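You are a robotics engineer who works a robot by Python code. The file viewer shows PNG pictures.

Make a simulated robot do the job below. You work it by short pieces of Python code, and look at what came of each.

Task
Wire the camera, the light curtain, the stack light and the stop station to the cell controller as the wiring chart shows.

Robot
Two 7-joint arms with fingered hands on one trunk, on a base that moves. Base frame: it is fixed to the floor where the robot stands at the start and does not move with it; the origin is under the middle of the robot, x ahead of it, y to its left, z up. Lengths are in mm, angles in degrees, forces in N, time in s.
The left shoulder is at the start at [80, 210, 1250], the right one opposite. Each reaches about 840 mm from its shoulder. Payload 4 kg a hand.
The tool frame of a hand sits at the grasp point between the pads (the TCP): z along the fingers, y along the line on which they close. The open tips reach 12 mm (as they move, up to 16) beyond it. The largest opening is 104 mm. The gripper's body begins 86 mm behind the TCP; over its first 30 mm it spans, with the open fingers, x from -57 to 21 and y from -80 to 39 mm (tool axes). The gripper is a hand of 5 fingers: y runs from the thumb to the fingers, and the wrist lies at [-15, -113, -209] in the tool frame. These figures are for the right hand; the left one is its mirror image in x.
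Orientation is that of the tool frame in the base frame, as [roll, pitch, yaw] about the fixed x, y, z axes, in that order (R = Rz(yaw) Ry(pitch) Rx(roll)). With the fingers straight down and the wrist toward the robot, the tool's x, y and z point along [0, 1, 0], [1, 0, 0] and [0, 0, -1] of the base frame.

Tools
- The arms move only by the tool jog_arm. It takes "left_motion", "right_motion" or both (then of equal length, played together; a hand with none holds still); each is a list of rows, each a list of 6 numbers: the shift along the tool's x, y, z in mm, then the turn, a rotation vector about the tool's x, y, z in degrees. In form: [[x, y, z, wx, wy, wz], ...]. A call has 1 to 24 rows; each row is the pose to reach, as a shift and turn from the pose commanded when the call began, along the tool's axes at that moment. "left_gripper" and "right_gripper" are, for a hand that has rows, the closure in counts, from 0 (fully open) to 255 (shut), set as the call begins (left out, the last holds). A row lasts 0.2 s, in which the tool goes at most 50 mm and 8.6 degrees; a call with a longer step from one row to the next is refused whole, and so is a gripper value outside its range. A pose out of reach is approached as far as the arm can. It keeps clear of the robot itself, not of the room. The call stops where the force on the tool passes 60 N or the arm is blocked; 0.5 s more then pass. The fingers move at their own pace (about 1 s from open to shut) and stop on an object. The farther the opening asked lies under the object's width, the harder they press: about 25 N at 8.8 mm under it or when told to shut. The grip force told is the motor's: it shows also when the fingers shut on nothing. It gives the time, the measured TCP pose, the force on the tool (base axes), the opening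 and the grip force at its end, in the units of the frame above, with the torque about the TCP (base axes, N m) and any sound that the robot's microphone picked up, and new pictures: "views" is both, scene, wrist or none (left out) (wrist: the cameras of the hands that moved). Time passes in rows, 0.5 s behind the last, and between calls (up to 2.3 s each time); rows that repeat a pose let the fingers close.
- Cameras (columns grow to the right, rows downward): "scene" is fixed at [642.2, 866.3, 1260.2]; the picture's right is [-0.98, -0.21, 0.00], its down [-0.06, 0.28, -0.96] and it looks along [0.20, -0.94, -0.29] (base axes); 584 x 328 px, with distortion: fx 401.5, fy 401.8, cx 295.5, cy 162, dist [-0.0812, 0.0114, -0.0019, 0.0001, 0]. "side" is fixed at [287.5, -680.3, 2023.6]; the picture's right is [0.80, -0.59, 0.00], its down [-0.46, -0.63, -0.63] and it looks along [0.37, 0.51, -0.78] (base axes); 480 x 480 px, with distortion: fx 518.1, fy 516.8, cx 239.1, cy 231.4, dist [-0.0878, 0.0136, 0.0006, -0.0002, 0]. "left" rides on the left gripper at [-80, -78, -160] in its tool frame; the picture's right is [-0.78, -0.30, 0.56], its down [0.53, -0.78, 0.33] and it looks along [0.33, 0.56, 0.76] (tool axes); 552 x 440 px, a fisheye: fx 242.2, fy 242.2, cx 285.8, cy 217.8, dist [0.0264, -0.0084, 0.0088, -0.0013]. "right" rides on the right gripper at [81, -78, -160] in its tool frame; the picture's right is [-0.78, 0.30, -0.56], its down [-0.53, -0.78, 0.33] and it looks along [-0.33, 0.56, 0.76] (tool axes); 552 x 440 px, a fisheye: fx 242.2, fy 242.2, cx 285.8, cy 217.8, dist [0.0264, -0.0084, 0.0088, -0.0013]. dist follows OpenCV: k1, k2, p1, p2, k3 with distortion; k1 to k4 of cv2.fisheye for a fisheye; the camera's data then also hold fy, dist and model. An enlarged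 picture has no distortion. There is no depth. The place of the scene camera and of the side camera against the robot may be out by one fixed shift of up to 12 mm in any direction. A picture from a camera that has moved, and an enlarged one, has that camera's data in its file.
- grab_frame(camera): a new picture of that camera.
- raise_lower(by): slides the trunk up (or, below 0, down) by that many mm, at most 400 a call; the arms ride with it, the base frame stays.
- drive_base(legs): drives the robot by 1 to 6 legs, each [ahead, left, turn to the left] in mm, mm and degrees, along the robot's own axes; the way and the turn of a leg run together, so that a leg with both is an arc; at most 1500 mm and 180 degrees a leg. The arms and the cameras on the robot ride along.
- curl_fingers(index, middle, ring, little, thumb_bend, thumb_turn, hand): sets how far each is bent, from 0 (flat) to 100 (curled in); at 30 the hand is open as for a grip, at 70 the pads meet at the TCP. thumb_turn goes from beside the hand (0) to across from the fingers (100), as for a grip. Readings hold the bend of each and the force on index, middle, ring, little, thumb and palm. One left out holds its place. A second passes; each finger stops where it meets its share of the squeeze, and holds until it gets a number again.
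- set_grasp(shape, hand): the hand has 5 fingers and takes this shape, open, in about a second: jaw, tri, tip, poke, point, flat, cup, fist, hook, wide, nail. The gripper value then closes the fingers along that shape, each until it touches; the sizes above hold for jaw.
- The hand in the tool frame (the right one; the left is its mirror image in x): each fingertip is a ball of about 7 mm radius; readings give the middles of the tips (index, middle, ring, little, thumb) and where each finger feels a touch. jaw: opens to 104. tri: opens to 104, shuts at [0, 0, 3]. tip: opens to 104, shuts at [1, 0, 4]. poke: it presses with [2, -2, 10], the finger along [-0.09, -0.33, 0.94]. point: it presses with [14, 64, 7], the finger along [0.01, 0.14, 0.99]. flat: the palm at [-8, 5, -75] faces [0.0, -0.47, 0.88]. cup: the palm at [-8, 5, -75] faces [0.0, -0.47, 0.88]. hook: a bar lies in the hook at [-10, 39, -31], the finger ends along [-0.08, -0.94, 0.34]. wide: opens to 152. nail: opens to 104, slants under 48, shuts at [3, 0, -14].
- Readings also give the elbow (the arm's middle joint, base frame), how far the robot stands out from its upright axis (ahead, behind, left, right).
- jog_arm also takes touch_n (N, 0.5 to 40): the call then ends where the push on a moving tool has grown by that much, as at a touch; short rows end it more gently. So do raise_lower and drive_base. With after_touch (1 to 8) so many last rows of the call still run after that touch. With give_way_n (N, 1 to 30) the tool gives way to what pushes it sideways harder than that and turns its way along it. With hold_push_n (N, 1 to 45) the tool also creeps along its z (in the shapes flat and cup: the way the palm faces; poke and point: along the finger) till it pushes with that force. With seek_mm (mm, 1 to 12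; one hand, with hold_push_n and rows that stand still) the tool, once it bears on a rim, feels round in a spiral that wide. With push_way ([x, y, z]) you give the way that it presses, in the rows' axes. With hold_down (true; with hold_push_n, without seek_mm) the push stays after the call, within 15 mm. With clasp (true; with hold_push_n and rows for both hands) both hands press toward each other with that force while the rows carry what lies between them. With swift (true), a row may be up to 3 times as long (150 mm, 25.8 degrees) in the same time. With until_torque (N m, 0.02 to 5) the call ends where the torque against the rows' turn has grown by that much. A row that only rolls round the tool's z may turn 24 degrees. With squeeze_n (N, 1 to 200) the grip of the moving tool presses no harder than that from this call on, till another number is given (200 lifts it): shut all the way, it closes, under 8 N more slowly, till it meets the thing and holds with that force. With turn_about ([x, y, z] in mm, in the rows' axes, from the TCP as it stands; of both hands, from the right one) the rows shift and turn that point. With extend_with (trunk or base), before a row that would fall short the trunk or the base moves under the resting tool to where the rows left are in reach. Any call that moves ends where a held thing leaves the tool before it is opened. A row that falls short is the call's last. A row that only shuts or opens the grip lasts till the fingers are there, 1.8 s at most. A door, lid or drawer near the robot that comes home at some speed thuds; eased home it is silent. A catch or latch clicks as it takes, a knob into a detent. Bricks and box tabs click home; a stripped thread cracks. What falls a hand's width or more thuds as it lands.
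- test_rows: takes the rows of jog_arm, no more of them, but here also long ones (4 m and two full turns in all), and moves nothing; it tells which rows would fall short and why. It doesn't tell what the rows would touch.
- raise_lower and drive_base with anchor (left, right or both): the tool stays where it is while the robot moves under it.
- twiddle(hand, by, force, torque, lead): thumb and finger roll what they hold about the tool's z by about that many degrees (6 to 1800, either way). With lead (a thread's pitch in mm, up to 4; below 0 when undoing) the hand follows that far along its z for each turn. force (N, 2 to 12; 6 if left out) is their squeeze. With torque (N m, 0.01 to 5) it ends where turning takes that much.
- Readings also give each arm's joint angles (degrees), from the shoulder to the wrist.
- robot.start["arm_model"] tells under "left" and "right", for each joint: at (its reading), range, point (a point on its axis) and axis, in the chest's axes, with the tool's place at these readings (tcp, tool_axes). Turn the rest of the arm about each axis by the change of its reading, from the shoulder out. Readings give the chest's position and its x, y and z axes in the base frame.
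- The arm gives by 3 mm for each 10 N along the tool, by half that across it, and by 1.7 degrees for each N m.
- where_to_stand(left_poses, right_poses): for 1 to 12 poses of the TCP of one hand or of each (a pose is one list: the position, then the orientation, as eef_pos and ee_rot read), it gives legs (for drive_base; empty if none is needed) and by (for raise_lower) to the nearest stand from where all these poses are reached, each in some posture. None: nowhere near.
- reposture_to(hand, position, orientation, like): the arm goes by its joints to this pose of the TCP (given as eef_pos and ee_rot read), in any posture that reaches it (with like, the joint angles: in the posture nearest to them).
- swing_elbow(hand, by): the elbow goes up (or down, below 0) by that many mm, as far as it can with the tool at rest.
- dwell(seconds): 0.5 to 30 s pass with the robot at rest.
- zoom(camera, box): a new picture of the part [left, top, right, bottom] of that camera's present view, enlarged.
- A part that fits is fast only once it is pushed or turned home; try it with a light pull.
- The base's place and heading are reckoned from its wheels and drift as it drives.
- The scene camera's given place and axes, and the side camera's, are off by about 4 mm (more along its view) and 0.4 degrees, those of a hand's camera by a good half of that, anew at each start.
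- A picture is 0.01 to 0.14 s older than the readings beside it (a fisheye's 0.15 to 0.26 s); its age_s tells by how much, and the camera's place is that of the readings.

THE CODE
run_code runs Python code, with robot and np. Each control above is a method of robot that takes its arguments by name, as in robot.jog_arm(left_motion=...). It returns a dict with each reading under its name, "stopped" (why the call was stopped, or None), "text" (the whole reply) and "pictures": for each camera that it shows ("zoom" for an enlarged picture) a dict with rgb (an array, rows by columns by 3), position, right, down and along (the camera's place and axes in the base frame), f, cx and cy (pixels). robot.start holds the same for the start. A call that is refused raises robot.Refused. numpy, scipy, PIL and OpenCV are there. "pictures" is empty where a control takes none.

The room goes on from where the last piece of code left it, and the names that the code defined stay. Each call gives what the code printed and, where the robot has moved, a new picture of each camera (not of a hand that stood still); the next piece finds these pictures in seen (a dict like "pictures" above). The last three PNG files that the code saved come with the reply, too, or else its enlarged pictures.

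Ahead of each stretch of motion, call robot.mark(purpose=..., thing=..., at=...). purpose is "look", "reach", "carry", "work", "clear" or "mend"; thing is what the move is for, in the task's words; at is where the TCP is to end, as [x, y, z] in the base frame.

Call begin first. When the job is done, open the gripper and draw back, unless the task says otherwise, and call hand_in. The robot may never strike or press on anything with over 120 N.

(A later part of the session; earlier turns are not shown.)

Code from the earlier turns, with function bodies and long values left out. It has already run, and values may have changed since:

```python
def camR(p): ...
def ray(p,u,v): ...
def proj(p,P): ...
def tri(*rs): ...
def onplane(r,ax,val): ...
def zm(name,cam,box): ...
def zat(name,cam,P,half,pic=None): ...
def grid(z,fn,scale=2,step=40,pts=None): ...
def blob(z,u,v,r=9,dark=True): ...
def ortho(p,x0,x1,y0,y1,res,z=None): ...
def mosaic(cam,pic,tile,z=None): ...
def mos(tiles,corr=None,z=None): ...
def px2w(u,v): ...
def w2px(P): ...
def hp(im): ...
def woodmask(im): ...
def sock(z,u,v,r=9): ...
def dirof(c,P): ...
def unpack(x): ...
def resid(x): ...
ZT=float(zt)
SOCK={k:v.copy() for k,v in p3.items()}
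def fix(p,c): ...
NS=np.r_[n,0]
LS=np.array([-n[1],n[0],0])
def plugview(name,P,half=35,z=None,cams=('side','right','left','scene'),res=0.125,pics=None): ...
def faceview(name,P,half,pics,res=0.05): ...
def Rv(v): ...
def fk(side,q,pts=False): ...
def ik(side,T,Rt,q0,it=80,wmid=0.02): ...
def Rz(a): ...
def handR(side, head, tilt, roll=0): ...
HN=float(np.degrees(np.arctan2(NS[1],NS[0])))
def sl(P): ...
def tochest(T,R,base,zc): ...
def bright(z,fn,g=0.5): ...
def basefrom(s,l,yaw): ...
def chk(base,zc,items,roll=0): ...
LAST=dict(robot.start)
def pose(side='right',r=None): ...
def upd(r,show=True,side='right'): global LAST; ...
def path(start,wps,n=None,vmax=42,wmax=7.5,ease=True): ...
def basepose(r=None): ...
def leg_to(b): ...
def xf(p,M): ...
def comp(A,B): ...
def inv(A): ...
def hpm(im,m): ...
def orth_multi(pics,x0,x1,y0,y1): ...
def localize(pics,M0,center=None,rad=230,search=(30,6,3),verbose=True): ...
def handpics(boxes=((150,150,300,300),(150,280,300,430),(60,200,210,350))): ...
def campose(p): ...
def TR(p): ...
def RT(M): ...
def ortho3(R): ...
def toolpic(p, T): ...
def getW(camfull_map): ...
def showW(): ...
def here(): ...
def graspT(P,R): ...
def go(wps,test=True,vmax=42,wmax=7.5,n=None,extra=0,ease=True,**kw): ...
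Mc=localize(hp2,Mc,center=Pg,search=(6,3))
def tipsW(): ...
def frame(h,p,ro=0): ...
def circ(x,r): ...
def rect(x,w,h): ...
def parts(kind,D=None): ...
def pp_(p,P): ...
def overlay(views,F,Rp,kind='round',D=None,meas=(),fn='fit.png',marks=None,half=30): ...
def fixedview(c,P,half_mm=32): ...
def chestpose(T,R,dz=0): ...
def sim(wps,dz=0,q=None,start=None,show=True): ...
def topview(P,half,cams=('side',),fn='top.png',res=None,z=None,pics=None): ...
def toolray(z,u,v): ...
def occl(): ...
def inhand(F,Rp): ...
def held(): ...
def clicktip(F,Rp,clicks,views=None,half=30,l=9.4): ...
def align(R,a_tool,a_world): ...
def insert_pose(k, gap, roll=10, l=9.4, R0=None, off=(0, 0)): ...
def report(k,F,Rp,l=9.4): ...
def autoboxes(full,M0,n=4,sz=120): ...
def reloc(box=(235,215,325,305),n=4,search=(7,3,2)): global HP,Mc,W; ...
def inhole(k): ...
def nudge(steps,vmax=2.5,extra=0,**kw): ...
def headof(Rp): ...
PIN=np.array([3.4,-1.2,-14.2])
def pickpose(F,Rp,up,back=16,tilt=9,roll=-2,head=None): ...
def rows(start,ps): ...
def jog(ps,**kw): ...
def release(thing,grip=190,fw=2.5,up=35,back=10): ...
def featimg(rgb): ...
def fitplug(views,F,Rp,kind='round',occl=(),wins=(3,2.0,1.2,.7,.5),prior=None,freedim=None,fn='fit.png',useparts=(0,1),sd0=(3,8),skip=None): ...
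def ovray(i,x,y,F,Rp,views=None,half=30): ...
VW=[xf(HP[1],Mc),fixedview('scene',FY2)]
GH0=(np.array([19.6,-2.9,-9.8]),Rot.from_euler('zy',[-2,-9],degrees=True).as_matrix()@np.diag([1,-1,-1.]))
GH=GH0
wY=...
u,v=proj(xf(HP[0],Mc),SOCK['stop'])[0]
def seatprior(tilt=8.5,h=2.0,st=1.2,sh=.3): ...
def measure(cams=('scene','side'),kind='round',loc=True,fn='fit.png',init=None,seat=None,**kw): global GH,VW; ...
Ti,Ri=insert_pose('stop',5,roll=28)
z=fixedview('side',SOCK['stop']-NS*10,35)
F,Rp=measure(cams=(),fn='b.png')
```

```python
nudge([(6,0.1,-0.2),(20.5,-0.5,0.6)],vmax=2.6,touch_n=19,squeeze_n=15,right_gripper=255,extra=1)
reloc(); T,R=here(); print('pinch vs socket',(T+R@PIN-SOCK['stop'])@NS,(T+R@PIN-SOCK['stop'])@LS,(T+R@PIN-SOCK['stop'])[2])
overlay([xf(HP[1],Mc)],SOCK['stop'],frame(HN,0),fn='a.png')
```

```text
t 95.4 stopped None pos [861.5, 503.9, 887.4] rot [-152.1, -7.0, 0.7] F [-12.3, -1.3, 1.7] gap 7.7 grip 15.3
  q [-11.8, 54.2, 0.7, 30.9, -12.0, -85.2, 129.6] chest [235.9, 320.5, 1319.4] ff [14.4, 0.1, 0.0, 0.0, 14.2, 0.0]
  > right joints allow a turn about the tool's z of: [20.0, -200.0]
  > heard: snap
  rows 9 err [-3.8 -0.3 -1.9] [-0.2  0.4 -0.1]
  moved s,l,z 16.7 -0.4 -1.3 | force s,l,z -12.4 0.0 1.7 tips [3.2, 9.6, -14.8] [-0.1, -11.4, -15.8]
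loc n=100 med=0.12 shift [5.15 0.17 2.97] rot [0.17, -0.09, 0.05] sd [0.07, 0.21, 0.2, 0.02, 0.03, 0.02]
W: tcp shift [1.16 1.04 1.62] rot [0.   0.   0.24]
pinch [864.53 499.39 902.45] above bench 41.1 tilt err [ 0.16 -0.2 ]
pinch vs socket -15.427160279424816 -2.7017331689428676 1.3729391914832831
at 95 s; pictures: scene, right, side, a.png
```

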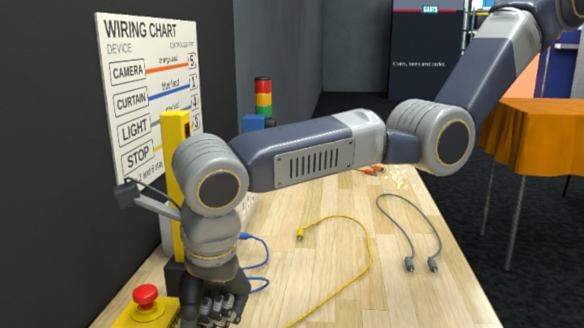

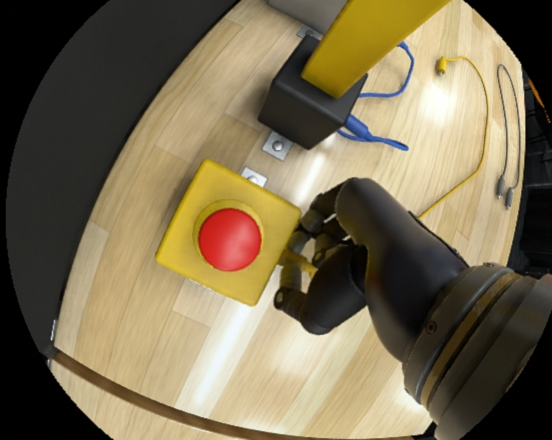

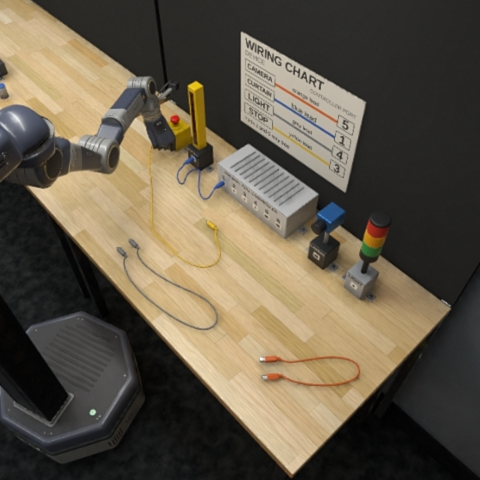

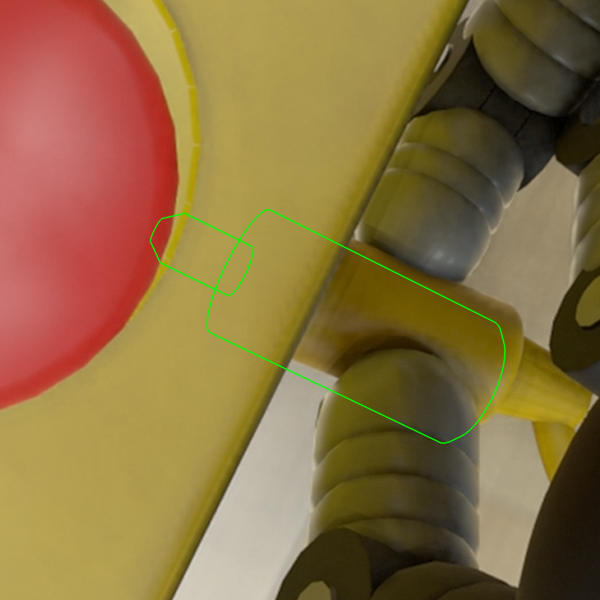

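```python
nudge([(-11.5,0.8,-0.5)],vmax=4,extra=2)
reloc(); overlay([xf(HP[1],Mc)],SOCK['stop'],frame(HN,0),fn='a.png')
vB=topview([775,125,ZT+7],45,cams=('side','scene'),fn='b.png')
```

```text
t 96.4 stopped None pos [856.3, 504.0, 889.5] rot [-151.7, -7.5, 0.8] F [5.1, 1.4, -0.3] gap 7.2 grip 15.1
  q [-12.3, 52.0, 0.8, 35.3, -12.2, -86.7, 129.7] chest [239.8, 321.7, 1320.9] ff [13.4, 0.0, 0.1, 0.0, 13.7, 0.1]
  > right joints allow a turn about the tool's z of: [30.0, -210.0]
  rows 5 err [6.3 0.5 2.6] [ 0.4 -0.5  0.2]
  moved s,l,z -5.2 0.6 2.1 | force s,l,z 5.2 0.9 -0.3 tips [3.4, 9.1, -13.6] [4.2, -13.1, -16.0]
loc n=94 med=0.16 shift [ 7.12 -0.13  3.69] rot [0.14, 0.09, -0.03] sd [0.09, 0.24, 0.22, 0.02, 0.04, 0.02]
W: tcp shift [ 4.26  1.56 -0.09] rot [0.   0.   0.13]
pinch [862.32 499.91 902.82] above bench 41.5 tilt err [-0.01 -0.05]
at 96 s; pictures: scene, right, side, a.png, b.png
```

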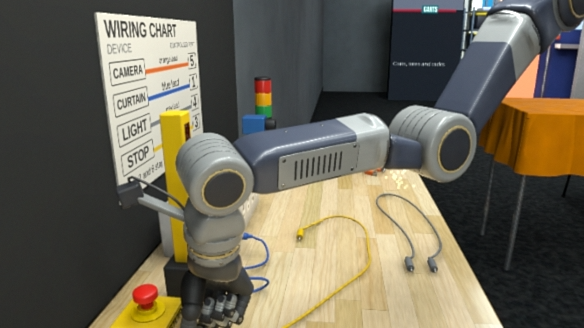

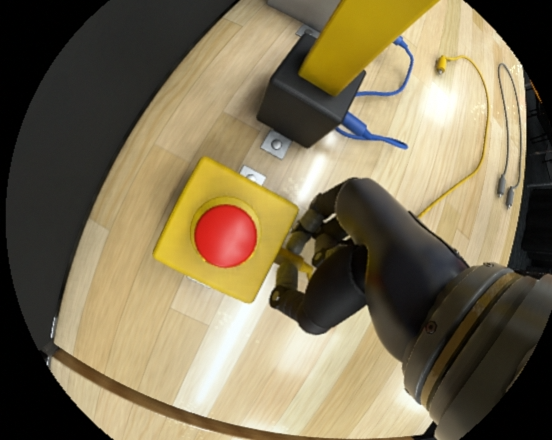

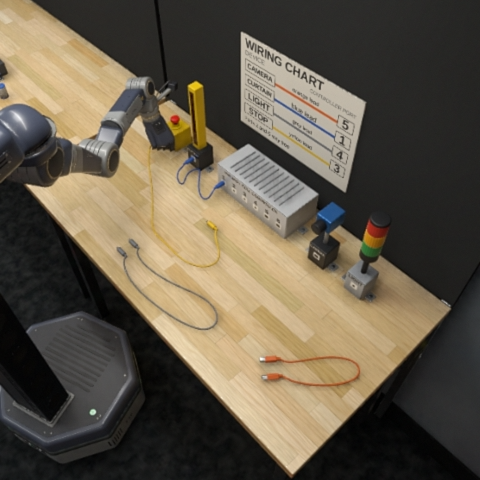

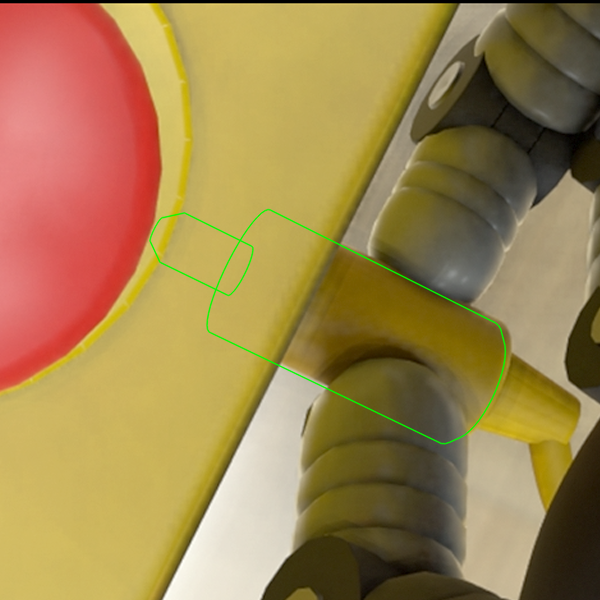

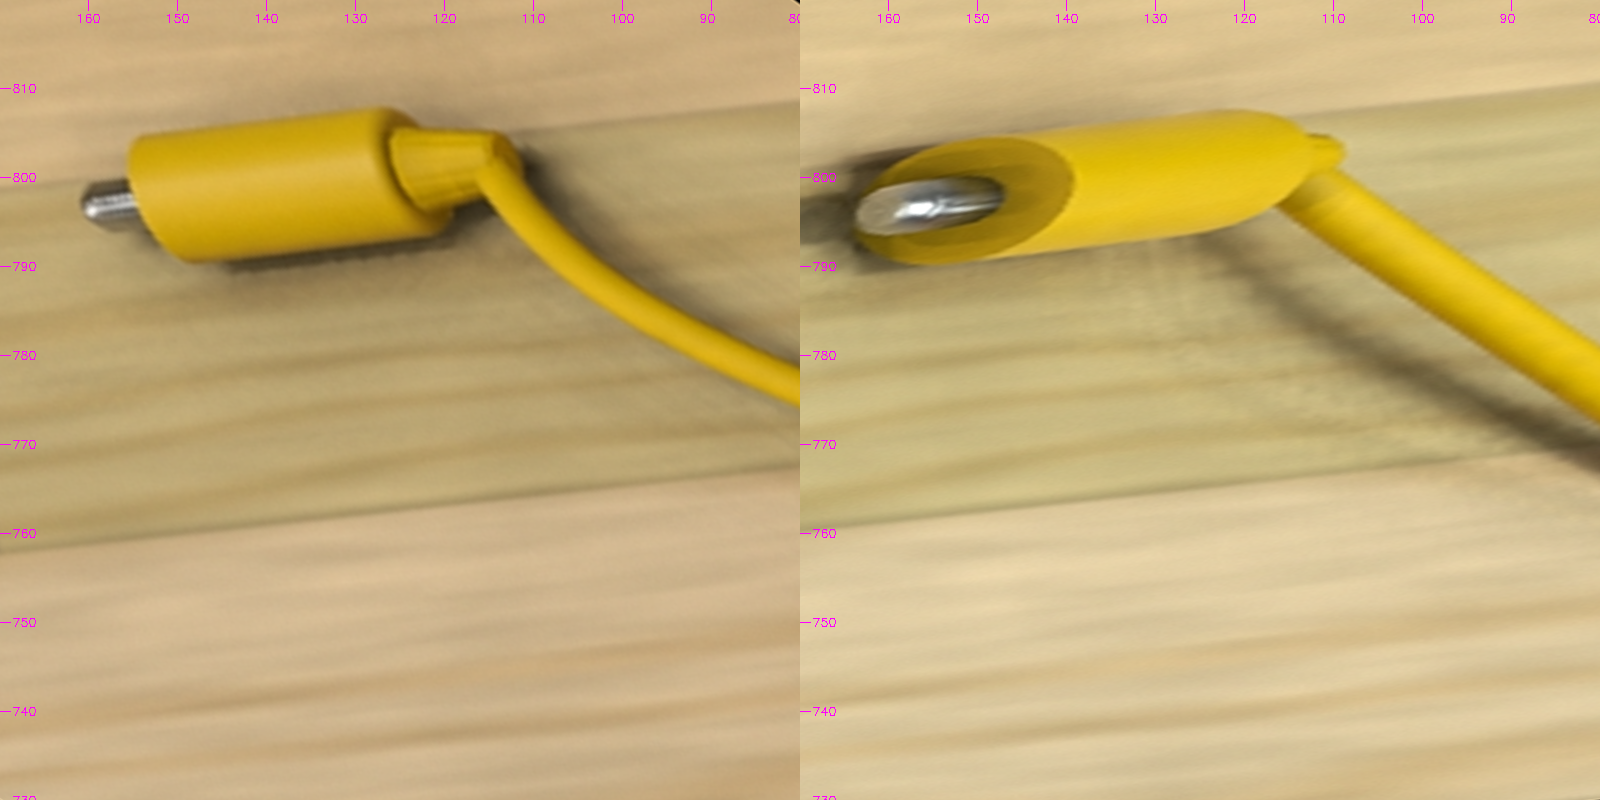

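```python
FY1,RY1=fitplug(vB,[797.6,152,ZT+6.5],frame(96,0),fn='c.png')
release('yellow lead, first plug',up=40,back=15)
T,R=here(); Tp,Rp_=pickpose(FY1,RY1,20)
robot.mark(purpose='reach',thing='yellow lead, second plug',at=[float(x) for x in pickpose(FY1,RY1,0)[0]])
w=[(T-NS*70+[0,0,30],handR('right',15,9,22)),(np.array([770,290,955.]),handR('right',60,9,8)),(Tp+[0,0,28],handR('right',92,9,-1)),(Tp,Rp_)]
go(w,wmax=8.2,right_gripper=192)
print(LAST['right_elbow'],LAST['right_fingertips'])
reloc(); ft=tipsW()
VW=[xf(HP[1],Mc),fixedview('scene',FY1)]
overlay(VW,FY1,RY1,fn='a.png',marks=ft,half=40)
vs=[fixedview('side',SOCK['stop']-NS*10)]
F1,R1=fitplug(vs,SOCK['stop'],frame(HN,0),useparts=(0,),fn='b.png',prior=inhole('stop')); report('stop',F1,R1)
```

```text
fit F [797.72 150.96 867.7 ] head 96.5 pitch -0.4 roll 0.0 n [130, 90] sd [0.07 0.1  0.13 0.5  0.21 0.27] {}
t 97.8 stopped None pos [841.0, 503.2, 929.3] rot [-151.9, -7.3, 0.8] F [1.5, 0.0, 1.2] gap 25.8 grip 0.1
  q [-13.4, 50.2, 0.9, 45.9, -12.2, -95.8, 128.8] chest [237.8, 320.8, 1320.4] ff [0.1, 0.0, 0.0, 0.1, 0.1, 0.0]
  > right joints allow a turn about the tool's z of: [50.0, -240.0]
t 102.1 stopped None pos [797.9, 132.5, 875.4] rot [178.1, -9.0, 96.8] F [-0.4, -0.5, -0.1] gap 26.3 grip 0.1
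  q [35.3, 4.0, 12.2, 93.0, 24.9, -65.8, -27.8] chest [236.5, 318.7, 1321.9] ff [0.0, 0.0, 0.1, 0.0, 0.1, 0.0]
  > right joints allow a turn about the tool's z of: [210.0, -170.0]
  rows 15 err [ 1.7 -0.2  0.3] [-0.   0.1  0.1]
[403.4, 172.5, 1022.0] [[3.5, 20.0, -14.5], [-8.2, -4.1, -46.8], [-24.8, -6.7, -55.0], [-36.3, -9.0, -61.8], [2.4, -21.4, -15.1]]
loc n=103 med=0.18 shift [1.8  3.16 3.51] rot [-0.1, 0.09, -0.01] sd [0.21, 0.18, 0.18, 0.04, 0.07, 0.02]
W: tcp shift [3.25 1.33 0.9 ] rot [0.   0.   0.15]
pinch [799.36 134.76 890.81] above bench 29.5 tilt err [ 0.05 -0.02]
fit F [879.56 503.66 900.94] head 8.0 pitch -1.1 roll 0.0 n [109] sd [0.35 0.38 0.36 0.29 1.68 1.67] {}
tip vs stop: depth 9.38  left 0.22  up -0.32 | yaw 1.8 pitch -1.1
at 102 s; pictures: scene, right, side, c.png, a.png, b.png
```

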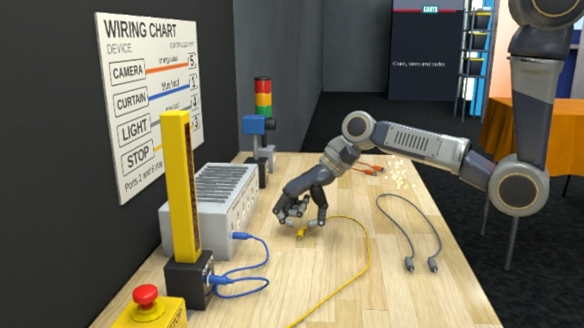

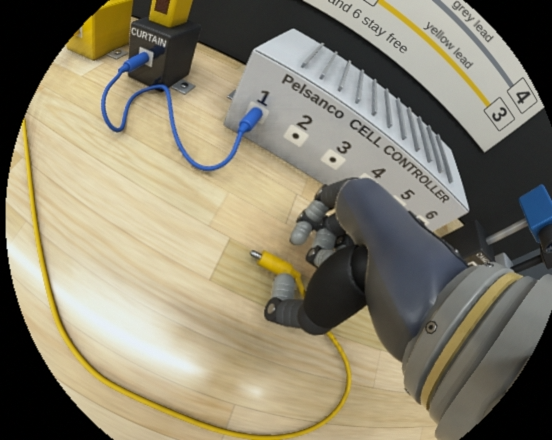

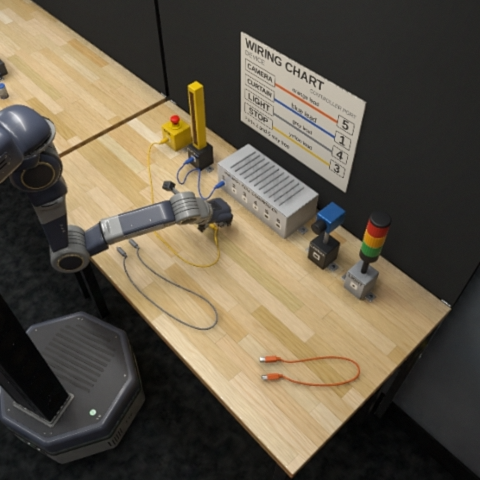

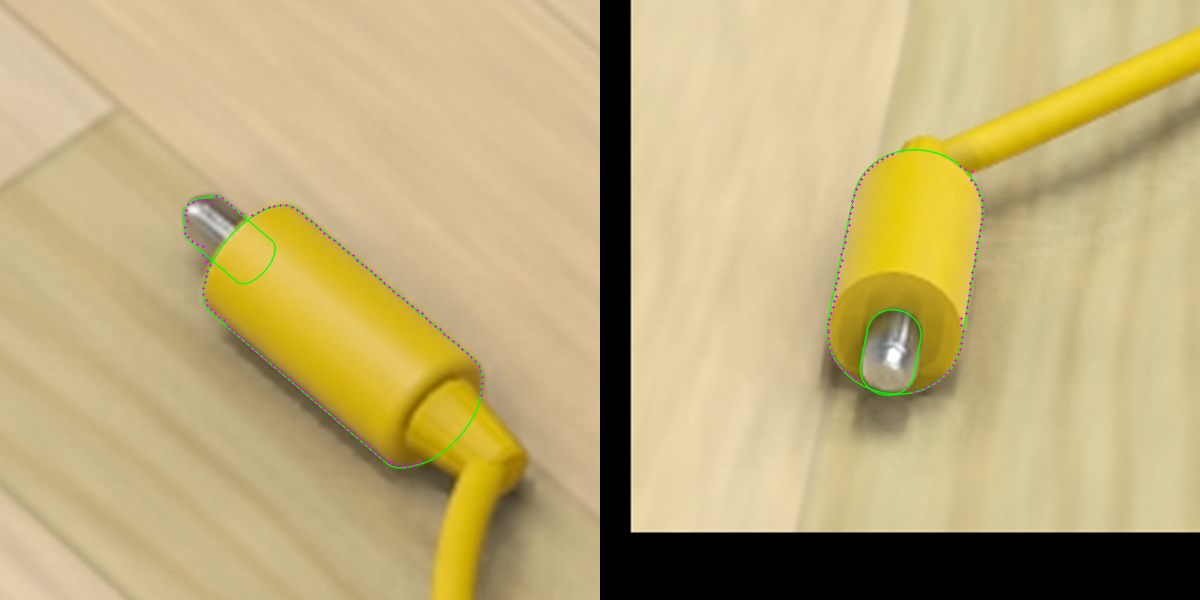

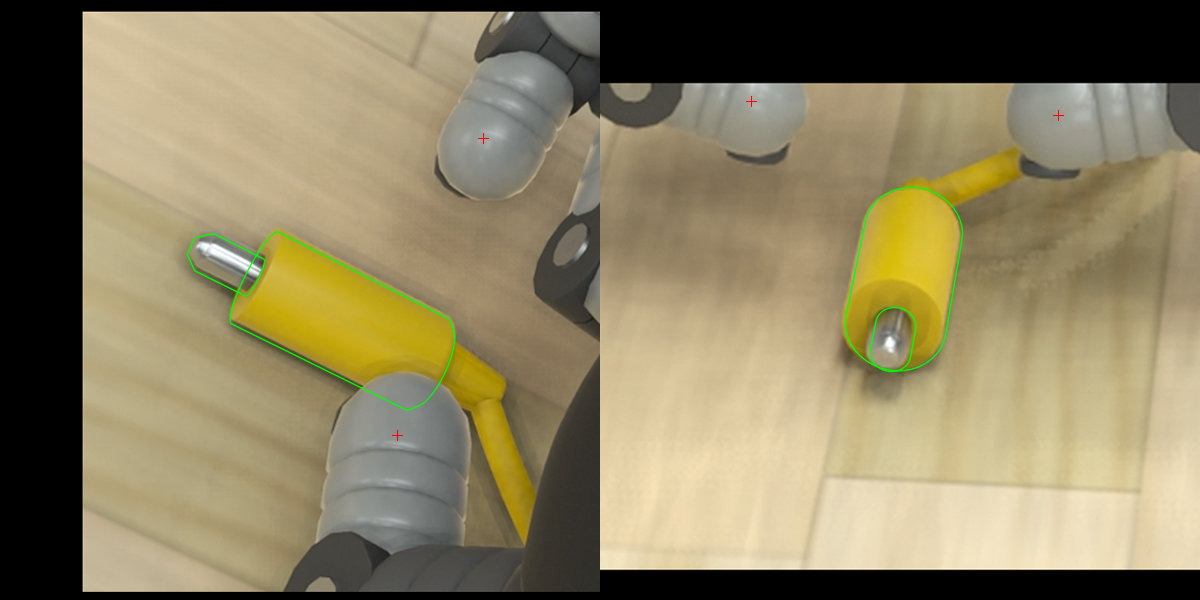

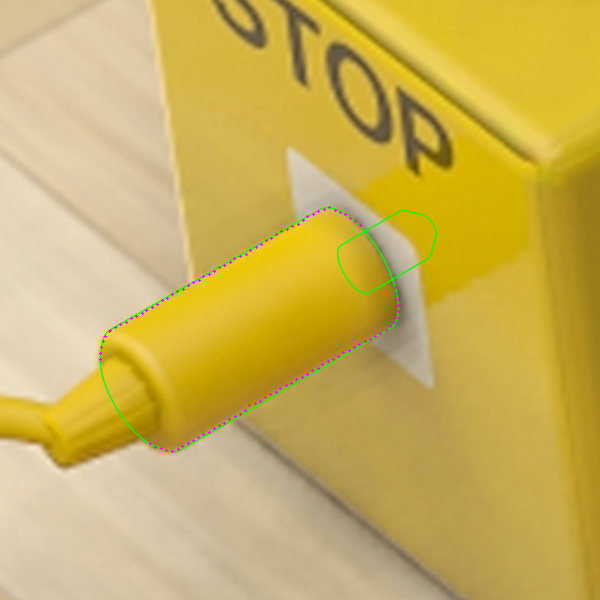

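```python
def grab(F,Rp,cams=('scene',),dy=0,up=-0.6,**kw):
    global GH
    Tp,Rq=pickpose(F,Rp,up,**kw); yv=Rq[:,1].copy(); yv[2]=0; Tp=Tp+yv*dy
    go([(Tp+[0,0,8],Rq),(Tp,Rq)],vmax=8,touch_n=4)
    reloc(n=3); T,R=here(); h=(T+R@PIN)[2]-ZT; f=LAST['right_contact_force'][2]
    dz=float(np.clip(7.4-h,-2.5,0))
    jog([(T+[0,0,dz],R)]*4,right_gripper=255,squeeze_n=10); print(LAST['right_fingertips'])
    GH=GH0
    return measure(cams=cams,fn='a.png',seat=dict(st=3,sh=1))
F,Rp=grab(FY1,RY1)
```

```text
t 103.3 stopped None pos [798.1, 132.2, 853.4] rot [177.9, -9.1, 96.7] F [-0.8, -0.4, 2.4] gap 26.6 grip 0.1
  q [35.2, 3.5, 12.3, 89.3, 25.8, -62.0, -29.7] chest [236.3, 318.7, 1322.0] ff [0.0, 0.0, 0.1, 0.0, 2.4, 0.0]
  > right joints allow a turn about the tool's z of: [200.0, -160.0]
  rows 3 err [-0.  -0.6 -0.1] [ 0.1 -0.1  0. ]
loc n=86 med=0.17 shift [2.27 3.9  5.14] rot [-0.2, 0.2, 0.03] sd [0.19, 0.2, 0.18, 0.05, 0.07, 0.03]
W: tcp shift [4.7  2.35 2.76] rot [0.   0.   0.26]
pinch [800.96 135.45 870.67] above bench 9.3 tilt err [-0.06  0.2 ]
t 104.6 stopped None pos [798.1, 132.7, 852.5] rot [178.1, -9.1, 96.7] F [-1.2, -0.6, 4.5] gap 8.7 grip 10.1
  q [35.2, 3.6, 12.2, 89.0, 25.7, -61.9, -29.7] chest [236.3, 320.2, 1320.3] ff [5.7, 0.0, 0.0, 0.1, 8.9, 0.0]
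  > right joints allow a turn about the tool's z of: [200.0, -160.0]
[[3.0, 10.4, -13.7], [-8.1, -4.9, -49.3], [-25.5, -6.9, -56.3], [-36.2, -8.0, -62.8], [3.4, -14.1, -16.0]]
loc n=72 med=0.17 shift [2.11 5.07 4.12] rot [-0.2, 0.24, -0.01] sd [0.2, 0.2, 0.2, 0.05, 0.08, 0.03]
W: tcp shift [4.02 2.11 1.91] rot [0.   0.   0.17]
pinch [800.32 135.72 868.92] above bench 7.6 tilt err [-0.15 -0.04]
fit F [797.28 151.75 867.64] head 95.1 pitch -0.3 roll -1.9 n [93, 49] sd [0.1  0.14 0.17 0.96 0.22 0.62] {}
in hand: F [ 19.3  -2.4 -10.4] axis tilt 9.4 yaw 1.4 grip behind front 16.6 axis off tips [-0.3 -1.   1.7]
at 105 s; pictures: scene, right, side, a.png
```

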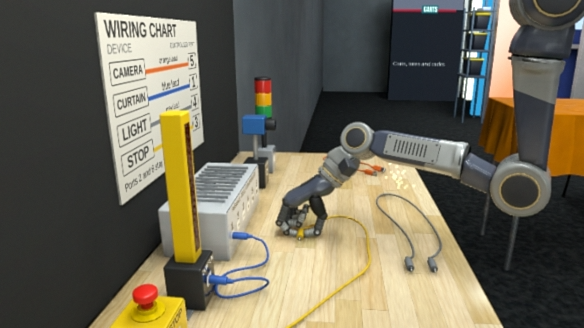

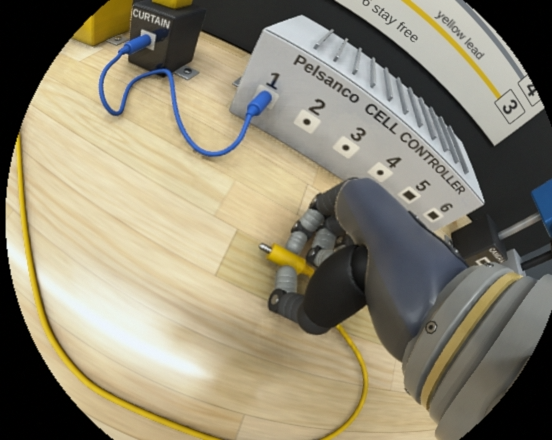

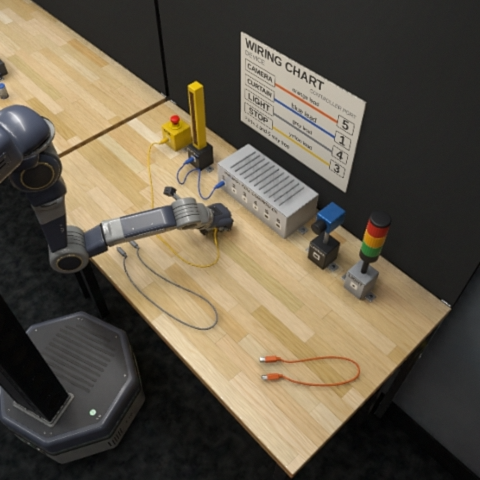

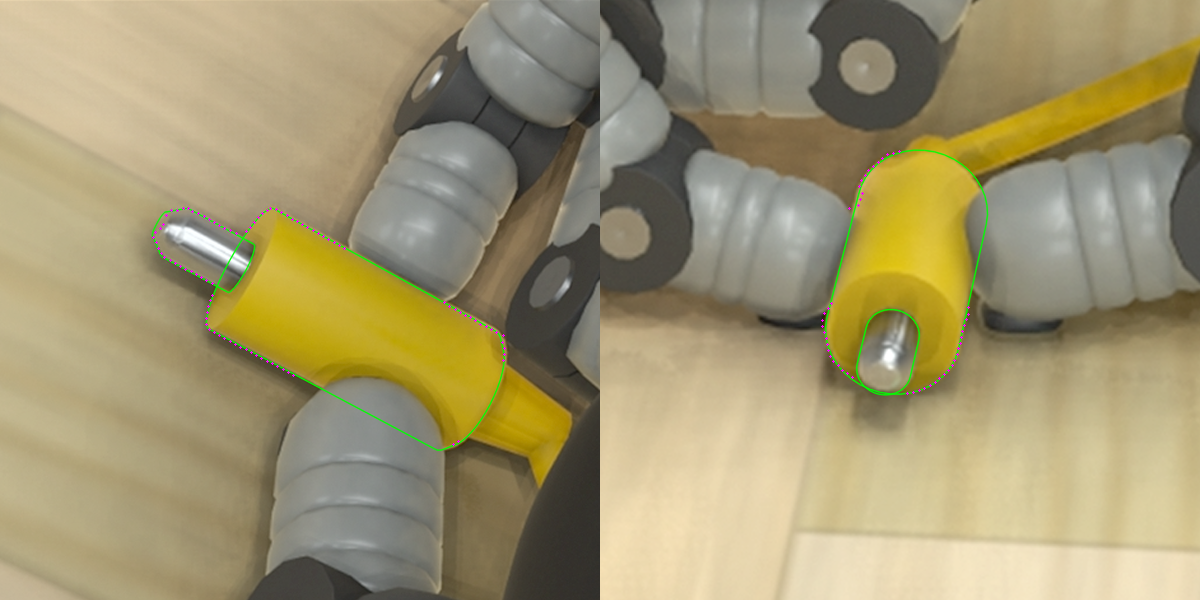

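```python
GH=GH0; T,R=here(); Ti,Ri=insert_pose('p3',12,roll=10)
robot.mark(purpose='carry',thing='yellow lead, second plug to port 3',at=[float(x) for x in Ti])
w=[(T+[0,0,22],R),(np.array([815,132,895.]),handR('right',45,9,4)),(Ti-NS*22+[0,0,2],Ri),(Ti,Ri)]
go(w,wmax=8,vmax=25)
print(LAST['right_fingertips'])
F,Rp=measure(cams=('scene',),fn='a.png',seat=dict(st=3,sh=1)); report('p3',F,Rp)
```

```text
t 108.0 stopped None pos [876.8, 132.3, 885.1] rot [-169.9, -8.6, 2.5] F [0.2, 0.2, -0.7] gap 6.5 grip 4.4
  q [19.8, 28.8, 4.4, 68.8, -29.1, -89.4, 91.5] chest [237.6, 319.5, 1320.1] ff [5.4, 0.1, 0.1, 0.0, 5.4, 0.0]
  > right joints allow a turn about the tool's z of: [90.0, -220.0]
  rows 15 err [ 1.  -0.4 -1.4] [-0.  -0.1  0. ]
[[3.4, 10.4, -13.4], [-7.7, -3.6, -57.1], [-25.0, -5.4, -63.4], [-37.4, -6.0, -67.8], [3.1, -14.3, -15.3]]
loc n=85 med=0.13 shift [4.85 1.65 3.  ] rot [0.23, 0.1, 0.05] sd [0.11, 0.27, 0.31, 0.05, 0.05, 0.03]
W: tcp shift [2.22 2.07 0.11] rot [0.  0.  0.1]
pinch [880.31 133.11 899.75] above bench 38.4 tilt err [0.1 0.1]
fit F [896.74 135.55 898.02] head 3.8 pitch -0.9 roll 9.9 n [94, 72] sd [0.1  0.07 0.12 0.2  0.47 0.37] {}
in hand: F [19.5 -2.1 -9.8] axis tilt 9.5 yaw 0.5 grip behind front 16.8 axis off tips [-0.3 -0.3  1.8]
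tip vs p3: depth -13.08  left -1.75  up -3.49 | yaw -2.4 pitch -0.9
at 108 s; pictures: scene, right, side, a.png
```

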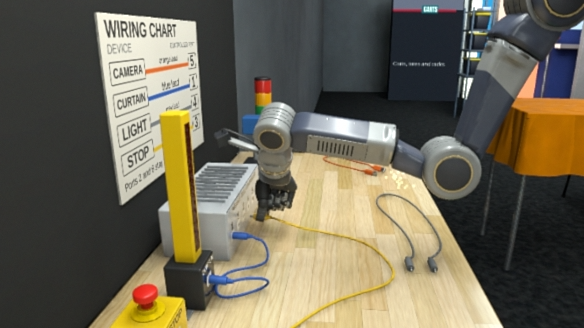

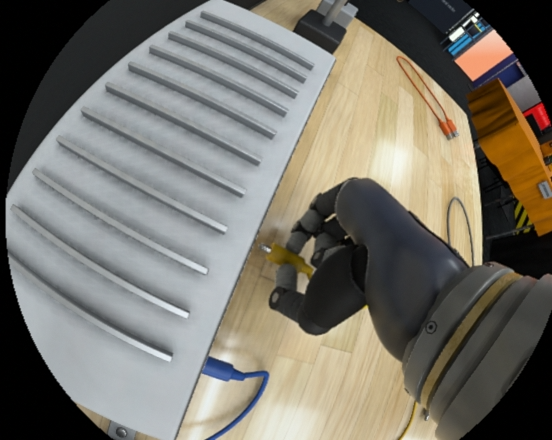

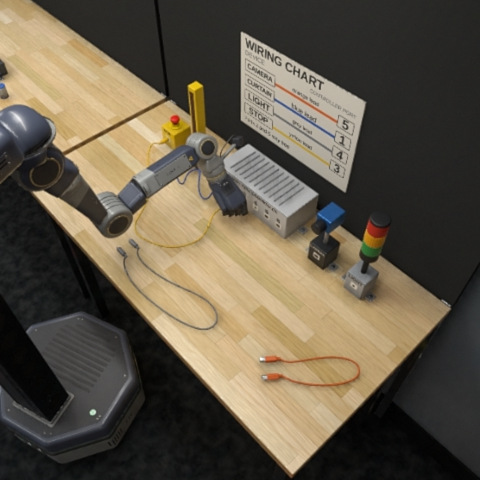

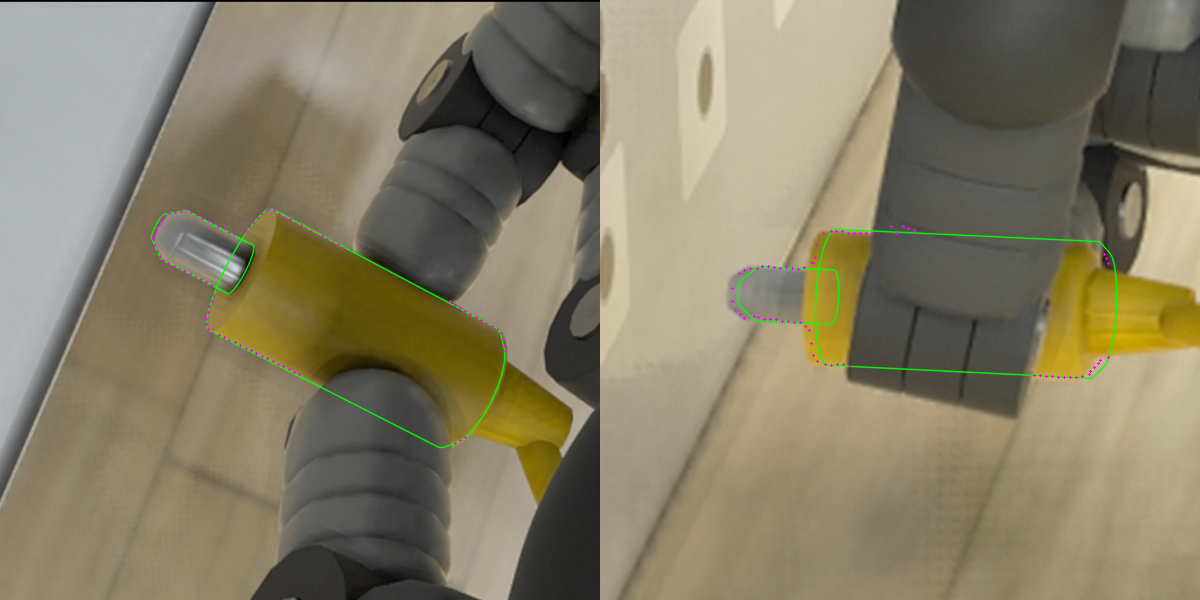

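```python
robot.mark(purpose='work',thing='yellow lead, second plug into port 3',at=[float(x) for x in insert_pose('p3',-9.4,R0=here()[1])[0]])
Ti,Ri=insert_pose('p3',4,R0=here()[1])
go([(Ti,Ri)],vmax=5,right_gripper=255,squeeze_n=15)
print(LAST['right_fingertips'])
F,Rp=measure(cams=('scene',),fn='a.png',seat=dict(st=3,sh=1),skip=lambda vi,k,p: vi==0 and p[0]>-3); report('p3',F,Rp)
```

```text
t 108.7 stopped None pos [886.3, 134.3, 888.2] rot [-169.8, -9.4, 4.8] F [0.9, -0.5, -1.3] gap 7.2 grip 6.9
  q [20.2, 29.3, 4.2, 68.6, -28.5, -87.9, 89.5] chest [237.4, 319.5, 1320.1] ff [6.9, 0.0, 0.0, 0.1, 7.1, 0.1]
  > right joints allow a turn about the tool's z of: [90.0, -210.0]
  rows 2 err [0.4 0.4 0. ] [ 0.1  0.1 -0.1]
[[3.4, 10.4, -13.4], [-8.4, -2.5, -58.9], [-25.1, -5.1, -65.0], [-36.4, -5.6, -69.7], [3.1, -14.3, -15.3]]
loc n=87 med=0.11 shift [4.76 2.44 2.05] rot [-0.01, 0.39, -0.6] sd [0.09, 0.27, 0.33, 0.05, 0.05, 0.03]
W: tcp shift [-0.08  1.84 -1.41] rot [ 0.    0.   -0.59]
pinch [887.36 134.89 901.34] above bench 40.0 tilt err [-0.03  0.3 ]
fit F [904.81 138.13 901.27] head 5.3 pitch 0.0 roll 10.0 n [39, 80] sd [0.11 0.18 0.12 0.2  0.53 0.67] {}
in hand: F [ 20.8  -2.6 -11. ] axis tilt 9.4 yaw 0.6 grip behind front 17.9 axis off tips [-0.1 -0.8  0.5]
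tip vs p3: depth -4.78  left 0.19  up -0.09 | yaw -0.9 pitch 0.0
at 109 s; pictures: scene, right, side, a.png
```

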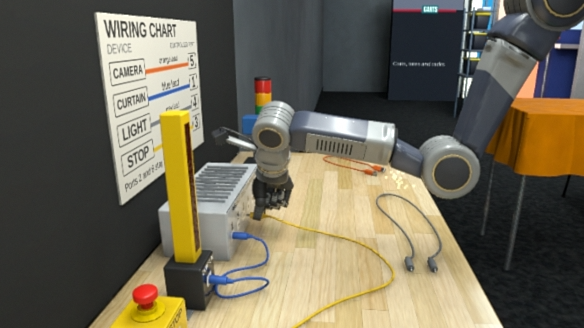

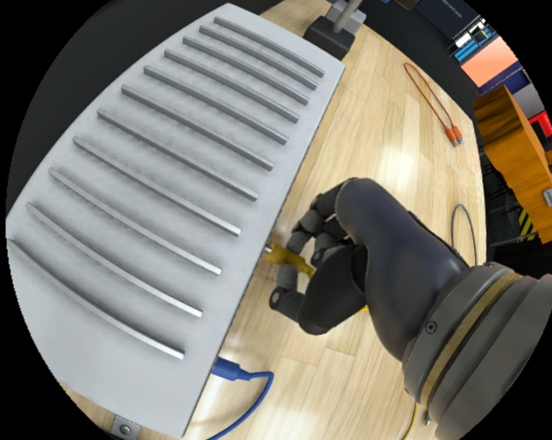

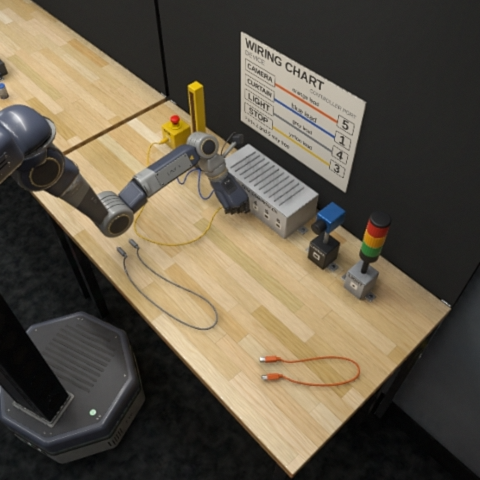

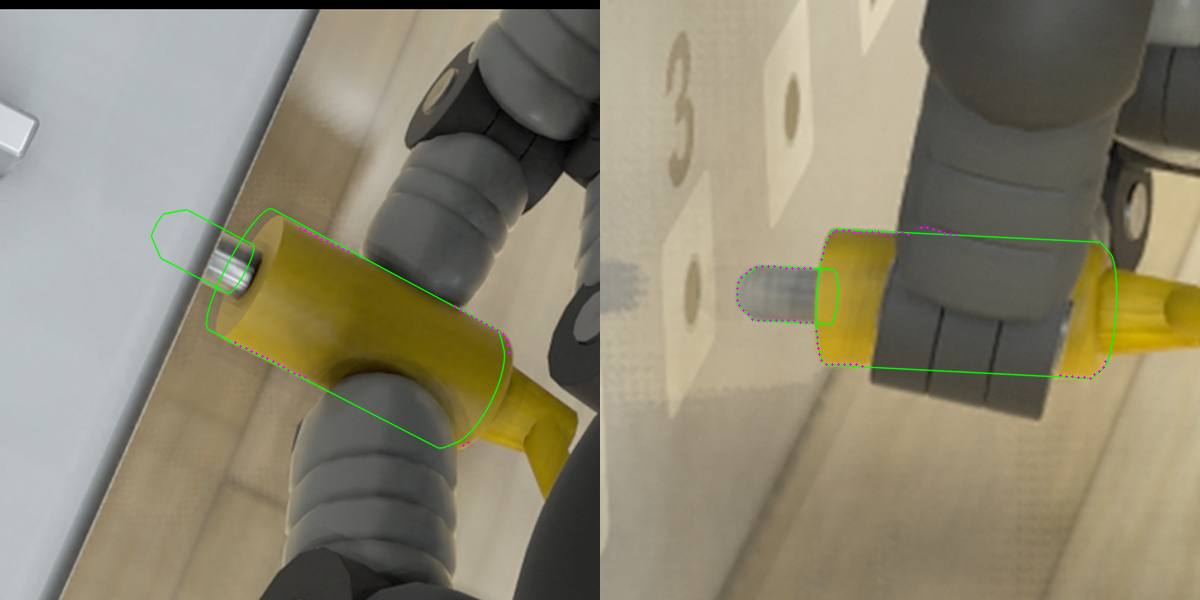

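```python
g=robot.grab_frame(camera='right'); print([k for k in g.keys()],g.get('t'),g['text'][:300])
F,Rp=measure(cams=('scene',),fn='a.png',seat=dict(st=3,sh=1),skip=lambda vi,k,p: vi==0 and p[0]>4); report('p3',F,Rp)
```

```text
['stopped', 'text', 'taken', 'pictures'] None taken
loc n=85 med=0.12 shift [4.76 2.36 2.15] rot [0.0, 0.37, -0.61] sd [0.11, 0.29, 0.34, 0.05, 0.05, 0.03]
W: tcp shift [-0.04  1.82 -1.35] rot [ 0.   0.  -0.6]
pinch [887.4  134.87 901.41] above bench 40.1 tilt err [-0.01  0.29]
fit F [904.74 138.29 901.39] head 5.7 pitch 0.0 roll 10.0 n [66, 81] sd [0.11 0.12 0.11 0.21 0.49 0.53] {}
in hand: F [ 20.7  -2.8 -11. ] axis tilt 9.5 yaw 0.2 grip behind front 17.8 axis off tips [-0.1 -0.9  0.4]
tip vs p3: depth -4.83  left 0.42  up 0.03 | yaw -0.5 pitch 0.0
at 109 s; pictures: a.png
```

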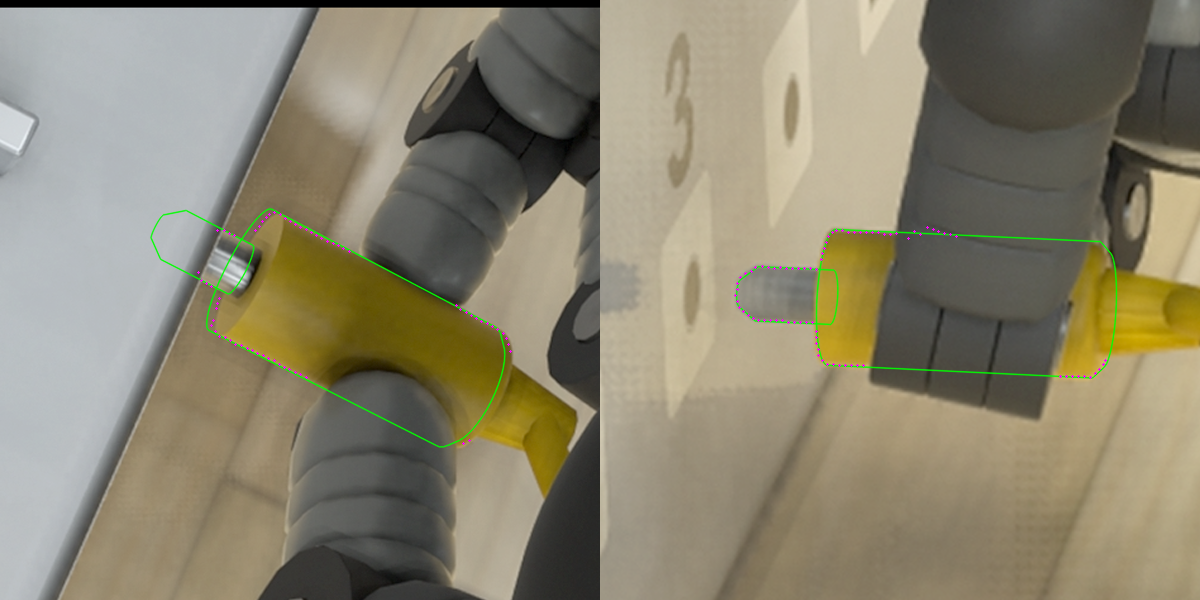

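```python
nudge([(6,-0.5,0),(23,1.8,1.0)],vmax=2.6,touch_n=19,squeeze_n=15,right_gripper=255,extra=1)
z=fixedview('scene',SOCK['p3']-NS*15,25); grid(z,'a.png',pts=[SOCK['p3'],SOCK['p3']-NS*27.8])
```

```text
t 111.0 stopped None pos [901.3, 134.3, 886.8] rot [-169.8, -9.0, 4.2] F [-12.9, -7.1, -1.0] gap 6.1 grip 15.2
  q [20.2, 33.4, 4.3, 62.4, -29.0, -86.7, 90.8] chest [234.8, 317.2, 1319.4] ff [15.5, 0.1, 0.0, 0.0, 12.7, 0.0]
  > right joints allow a turn about the tool's z of: [60.0, -190.0]
  rows 10 err [-7.7 -4.4 -2.4] [-0.   0.4 -0.6]
  moved s,l,z 14.9 -1.8 -1.4 | force s,l,z -13.6 -5.5 -1.0 tips [8.0, 9.0, -13.1] [-0.1, -11.8, -16.2]
at 111 s; pictures: scene, right, side, a.png
```

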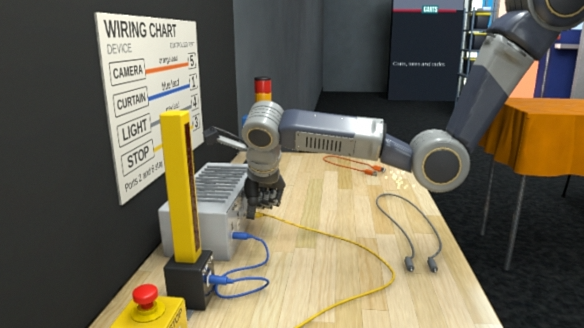

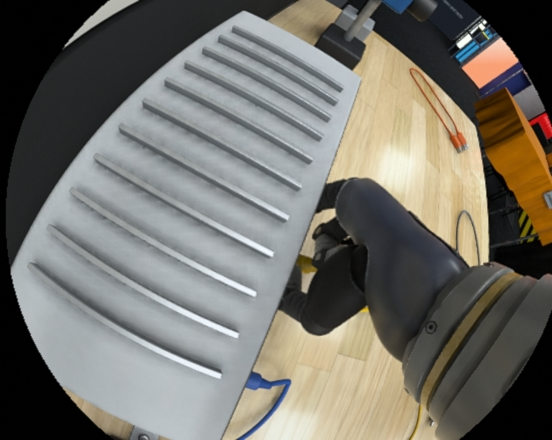

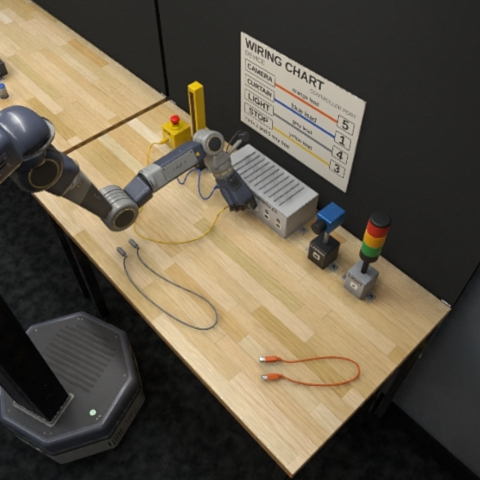

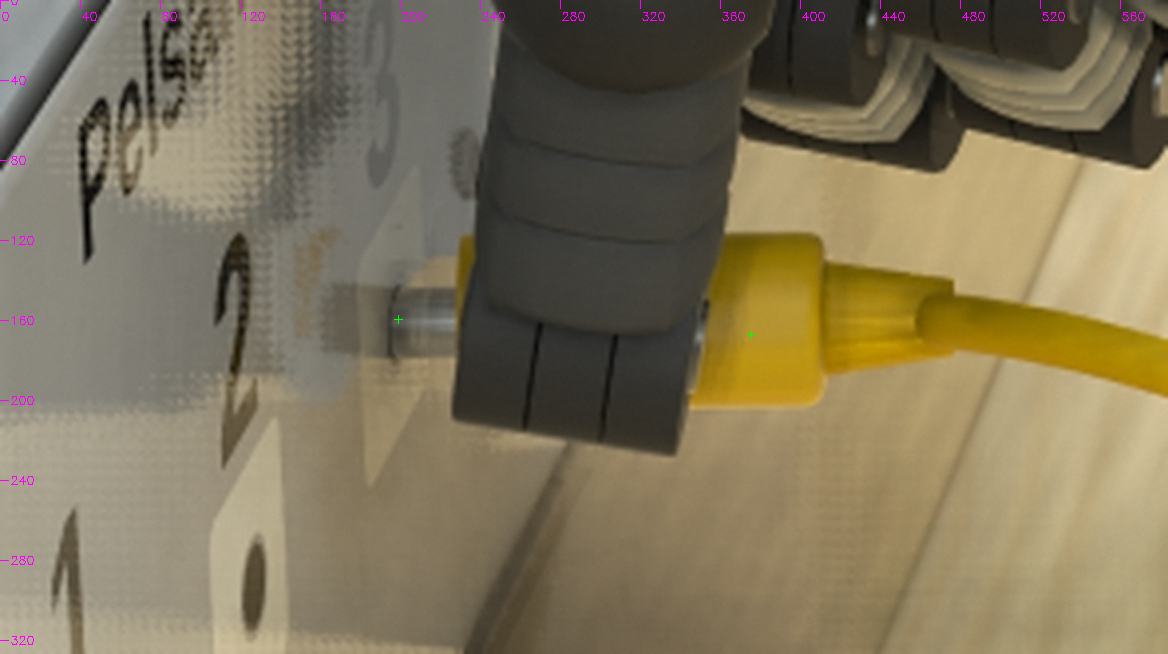

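```python
reloc()
def pinchvs(k):
    ft=tipsW(); d=ft-SOCK[k]; m=d.mean(0); print('tips vs %s: index s,l,z'%k,np.array([d[0]@NS,d[0]@LS,d[0][2]]).round(1),'thumb',np.array([d[1]@NS,d[1]@LS,d[1][2]]).round(1),'mid',np.array([m@NS,m@LS,m[2]]).round(1))
pinchvs('p3')
F0=SOCK['p3']-NS*5; VW=[xf(HP[1],Mc),fixedview('scene',F0-NS*7)]
F,Rp=fitplug(VW[1:],F0,frame(HN+9,0),occl=occl(),prior=inhole('p3'),fn='b.png',useparts=(0,)); report('p3',F,Rp); inhand(F,Rp)
overlay(VW,F,Rp,fn='a.png',marks=tipsW())
```

```text
loc n=75 med=0.14 shift [6.35 2.61 3.61] rot [0.14, 0.12, 0.12] sd [0.1, 0.18, 0.29, 0.03, 0.04, 0.02]
W: tcp shift [3.22 1.66 1.19] rot [0.   0.   0.15]
pinch [905.76 134.72 902.54] above bench 41.2 tilt err [ 0.12 -0.03]
tips vs p3: index s,l,z [ -8.9 -13.2  -1. ] thumb [-17.3   7.1   4.4] mid [-13.1  -3.1   1.7]
fit F [914.58 137.97 901.1 ] head 17.6 pitch 2.8 roll -0.1 n [44] sd [0.29 0.55 0.41 0.57 2.33 4.86] {}
tip vs p3: depth 4.73  left 0.99  up 0.19 | yaw 11.4 pitch 2.8
in hand: F [ 12.1  -3.2 -11. ] axis tilt 8.2 yaw -12.1 grip behind front 8.8 axis off tips [-0.4  0.   2.4]
at 111 s; pictures: b.png, a.png
```

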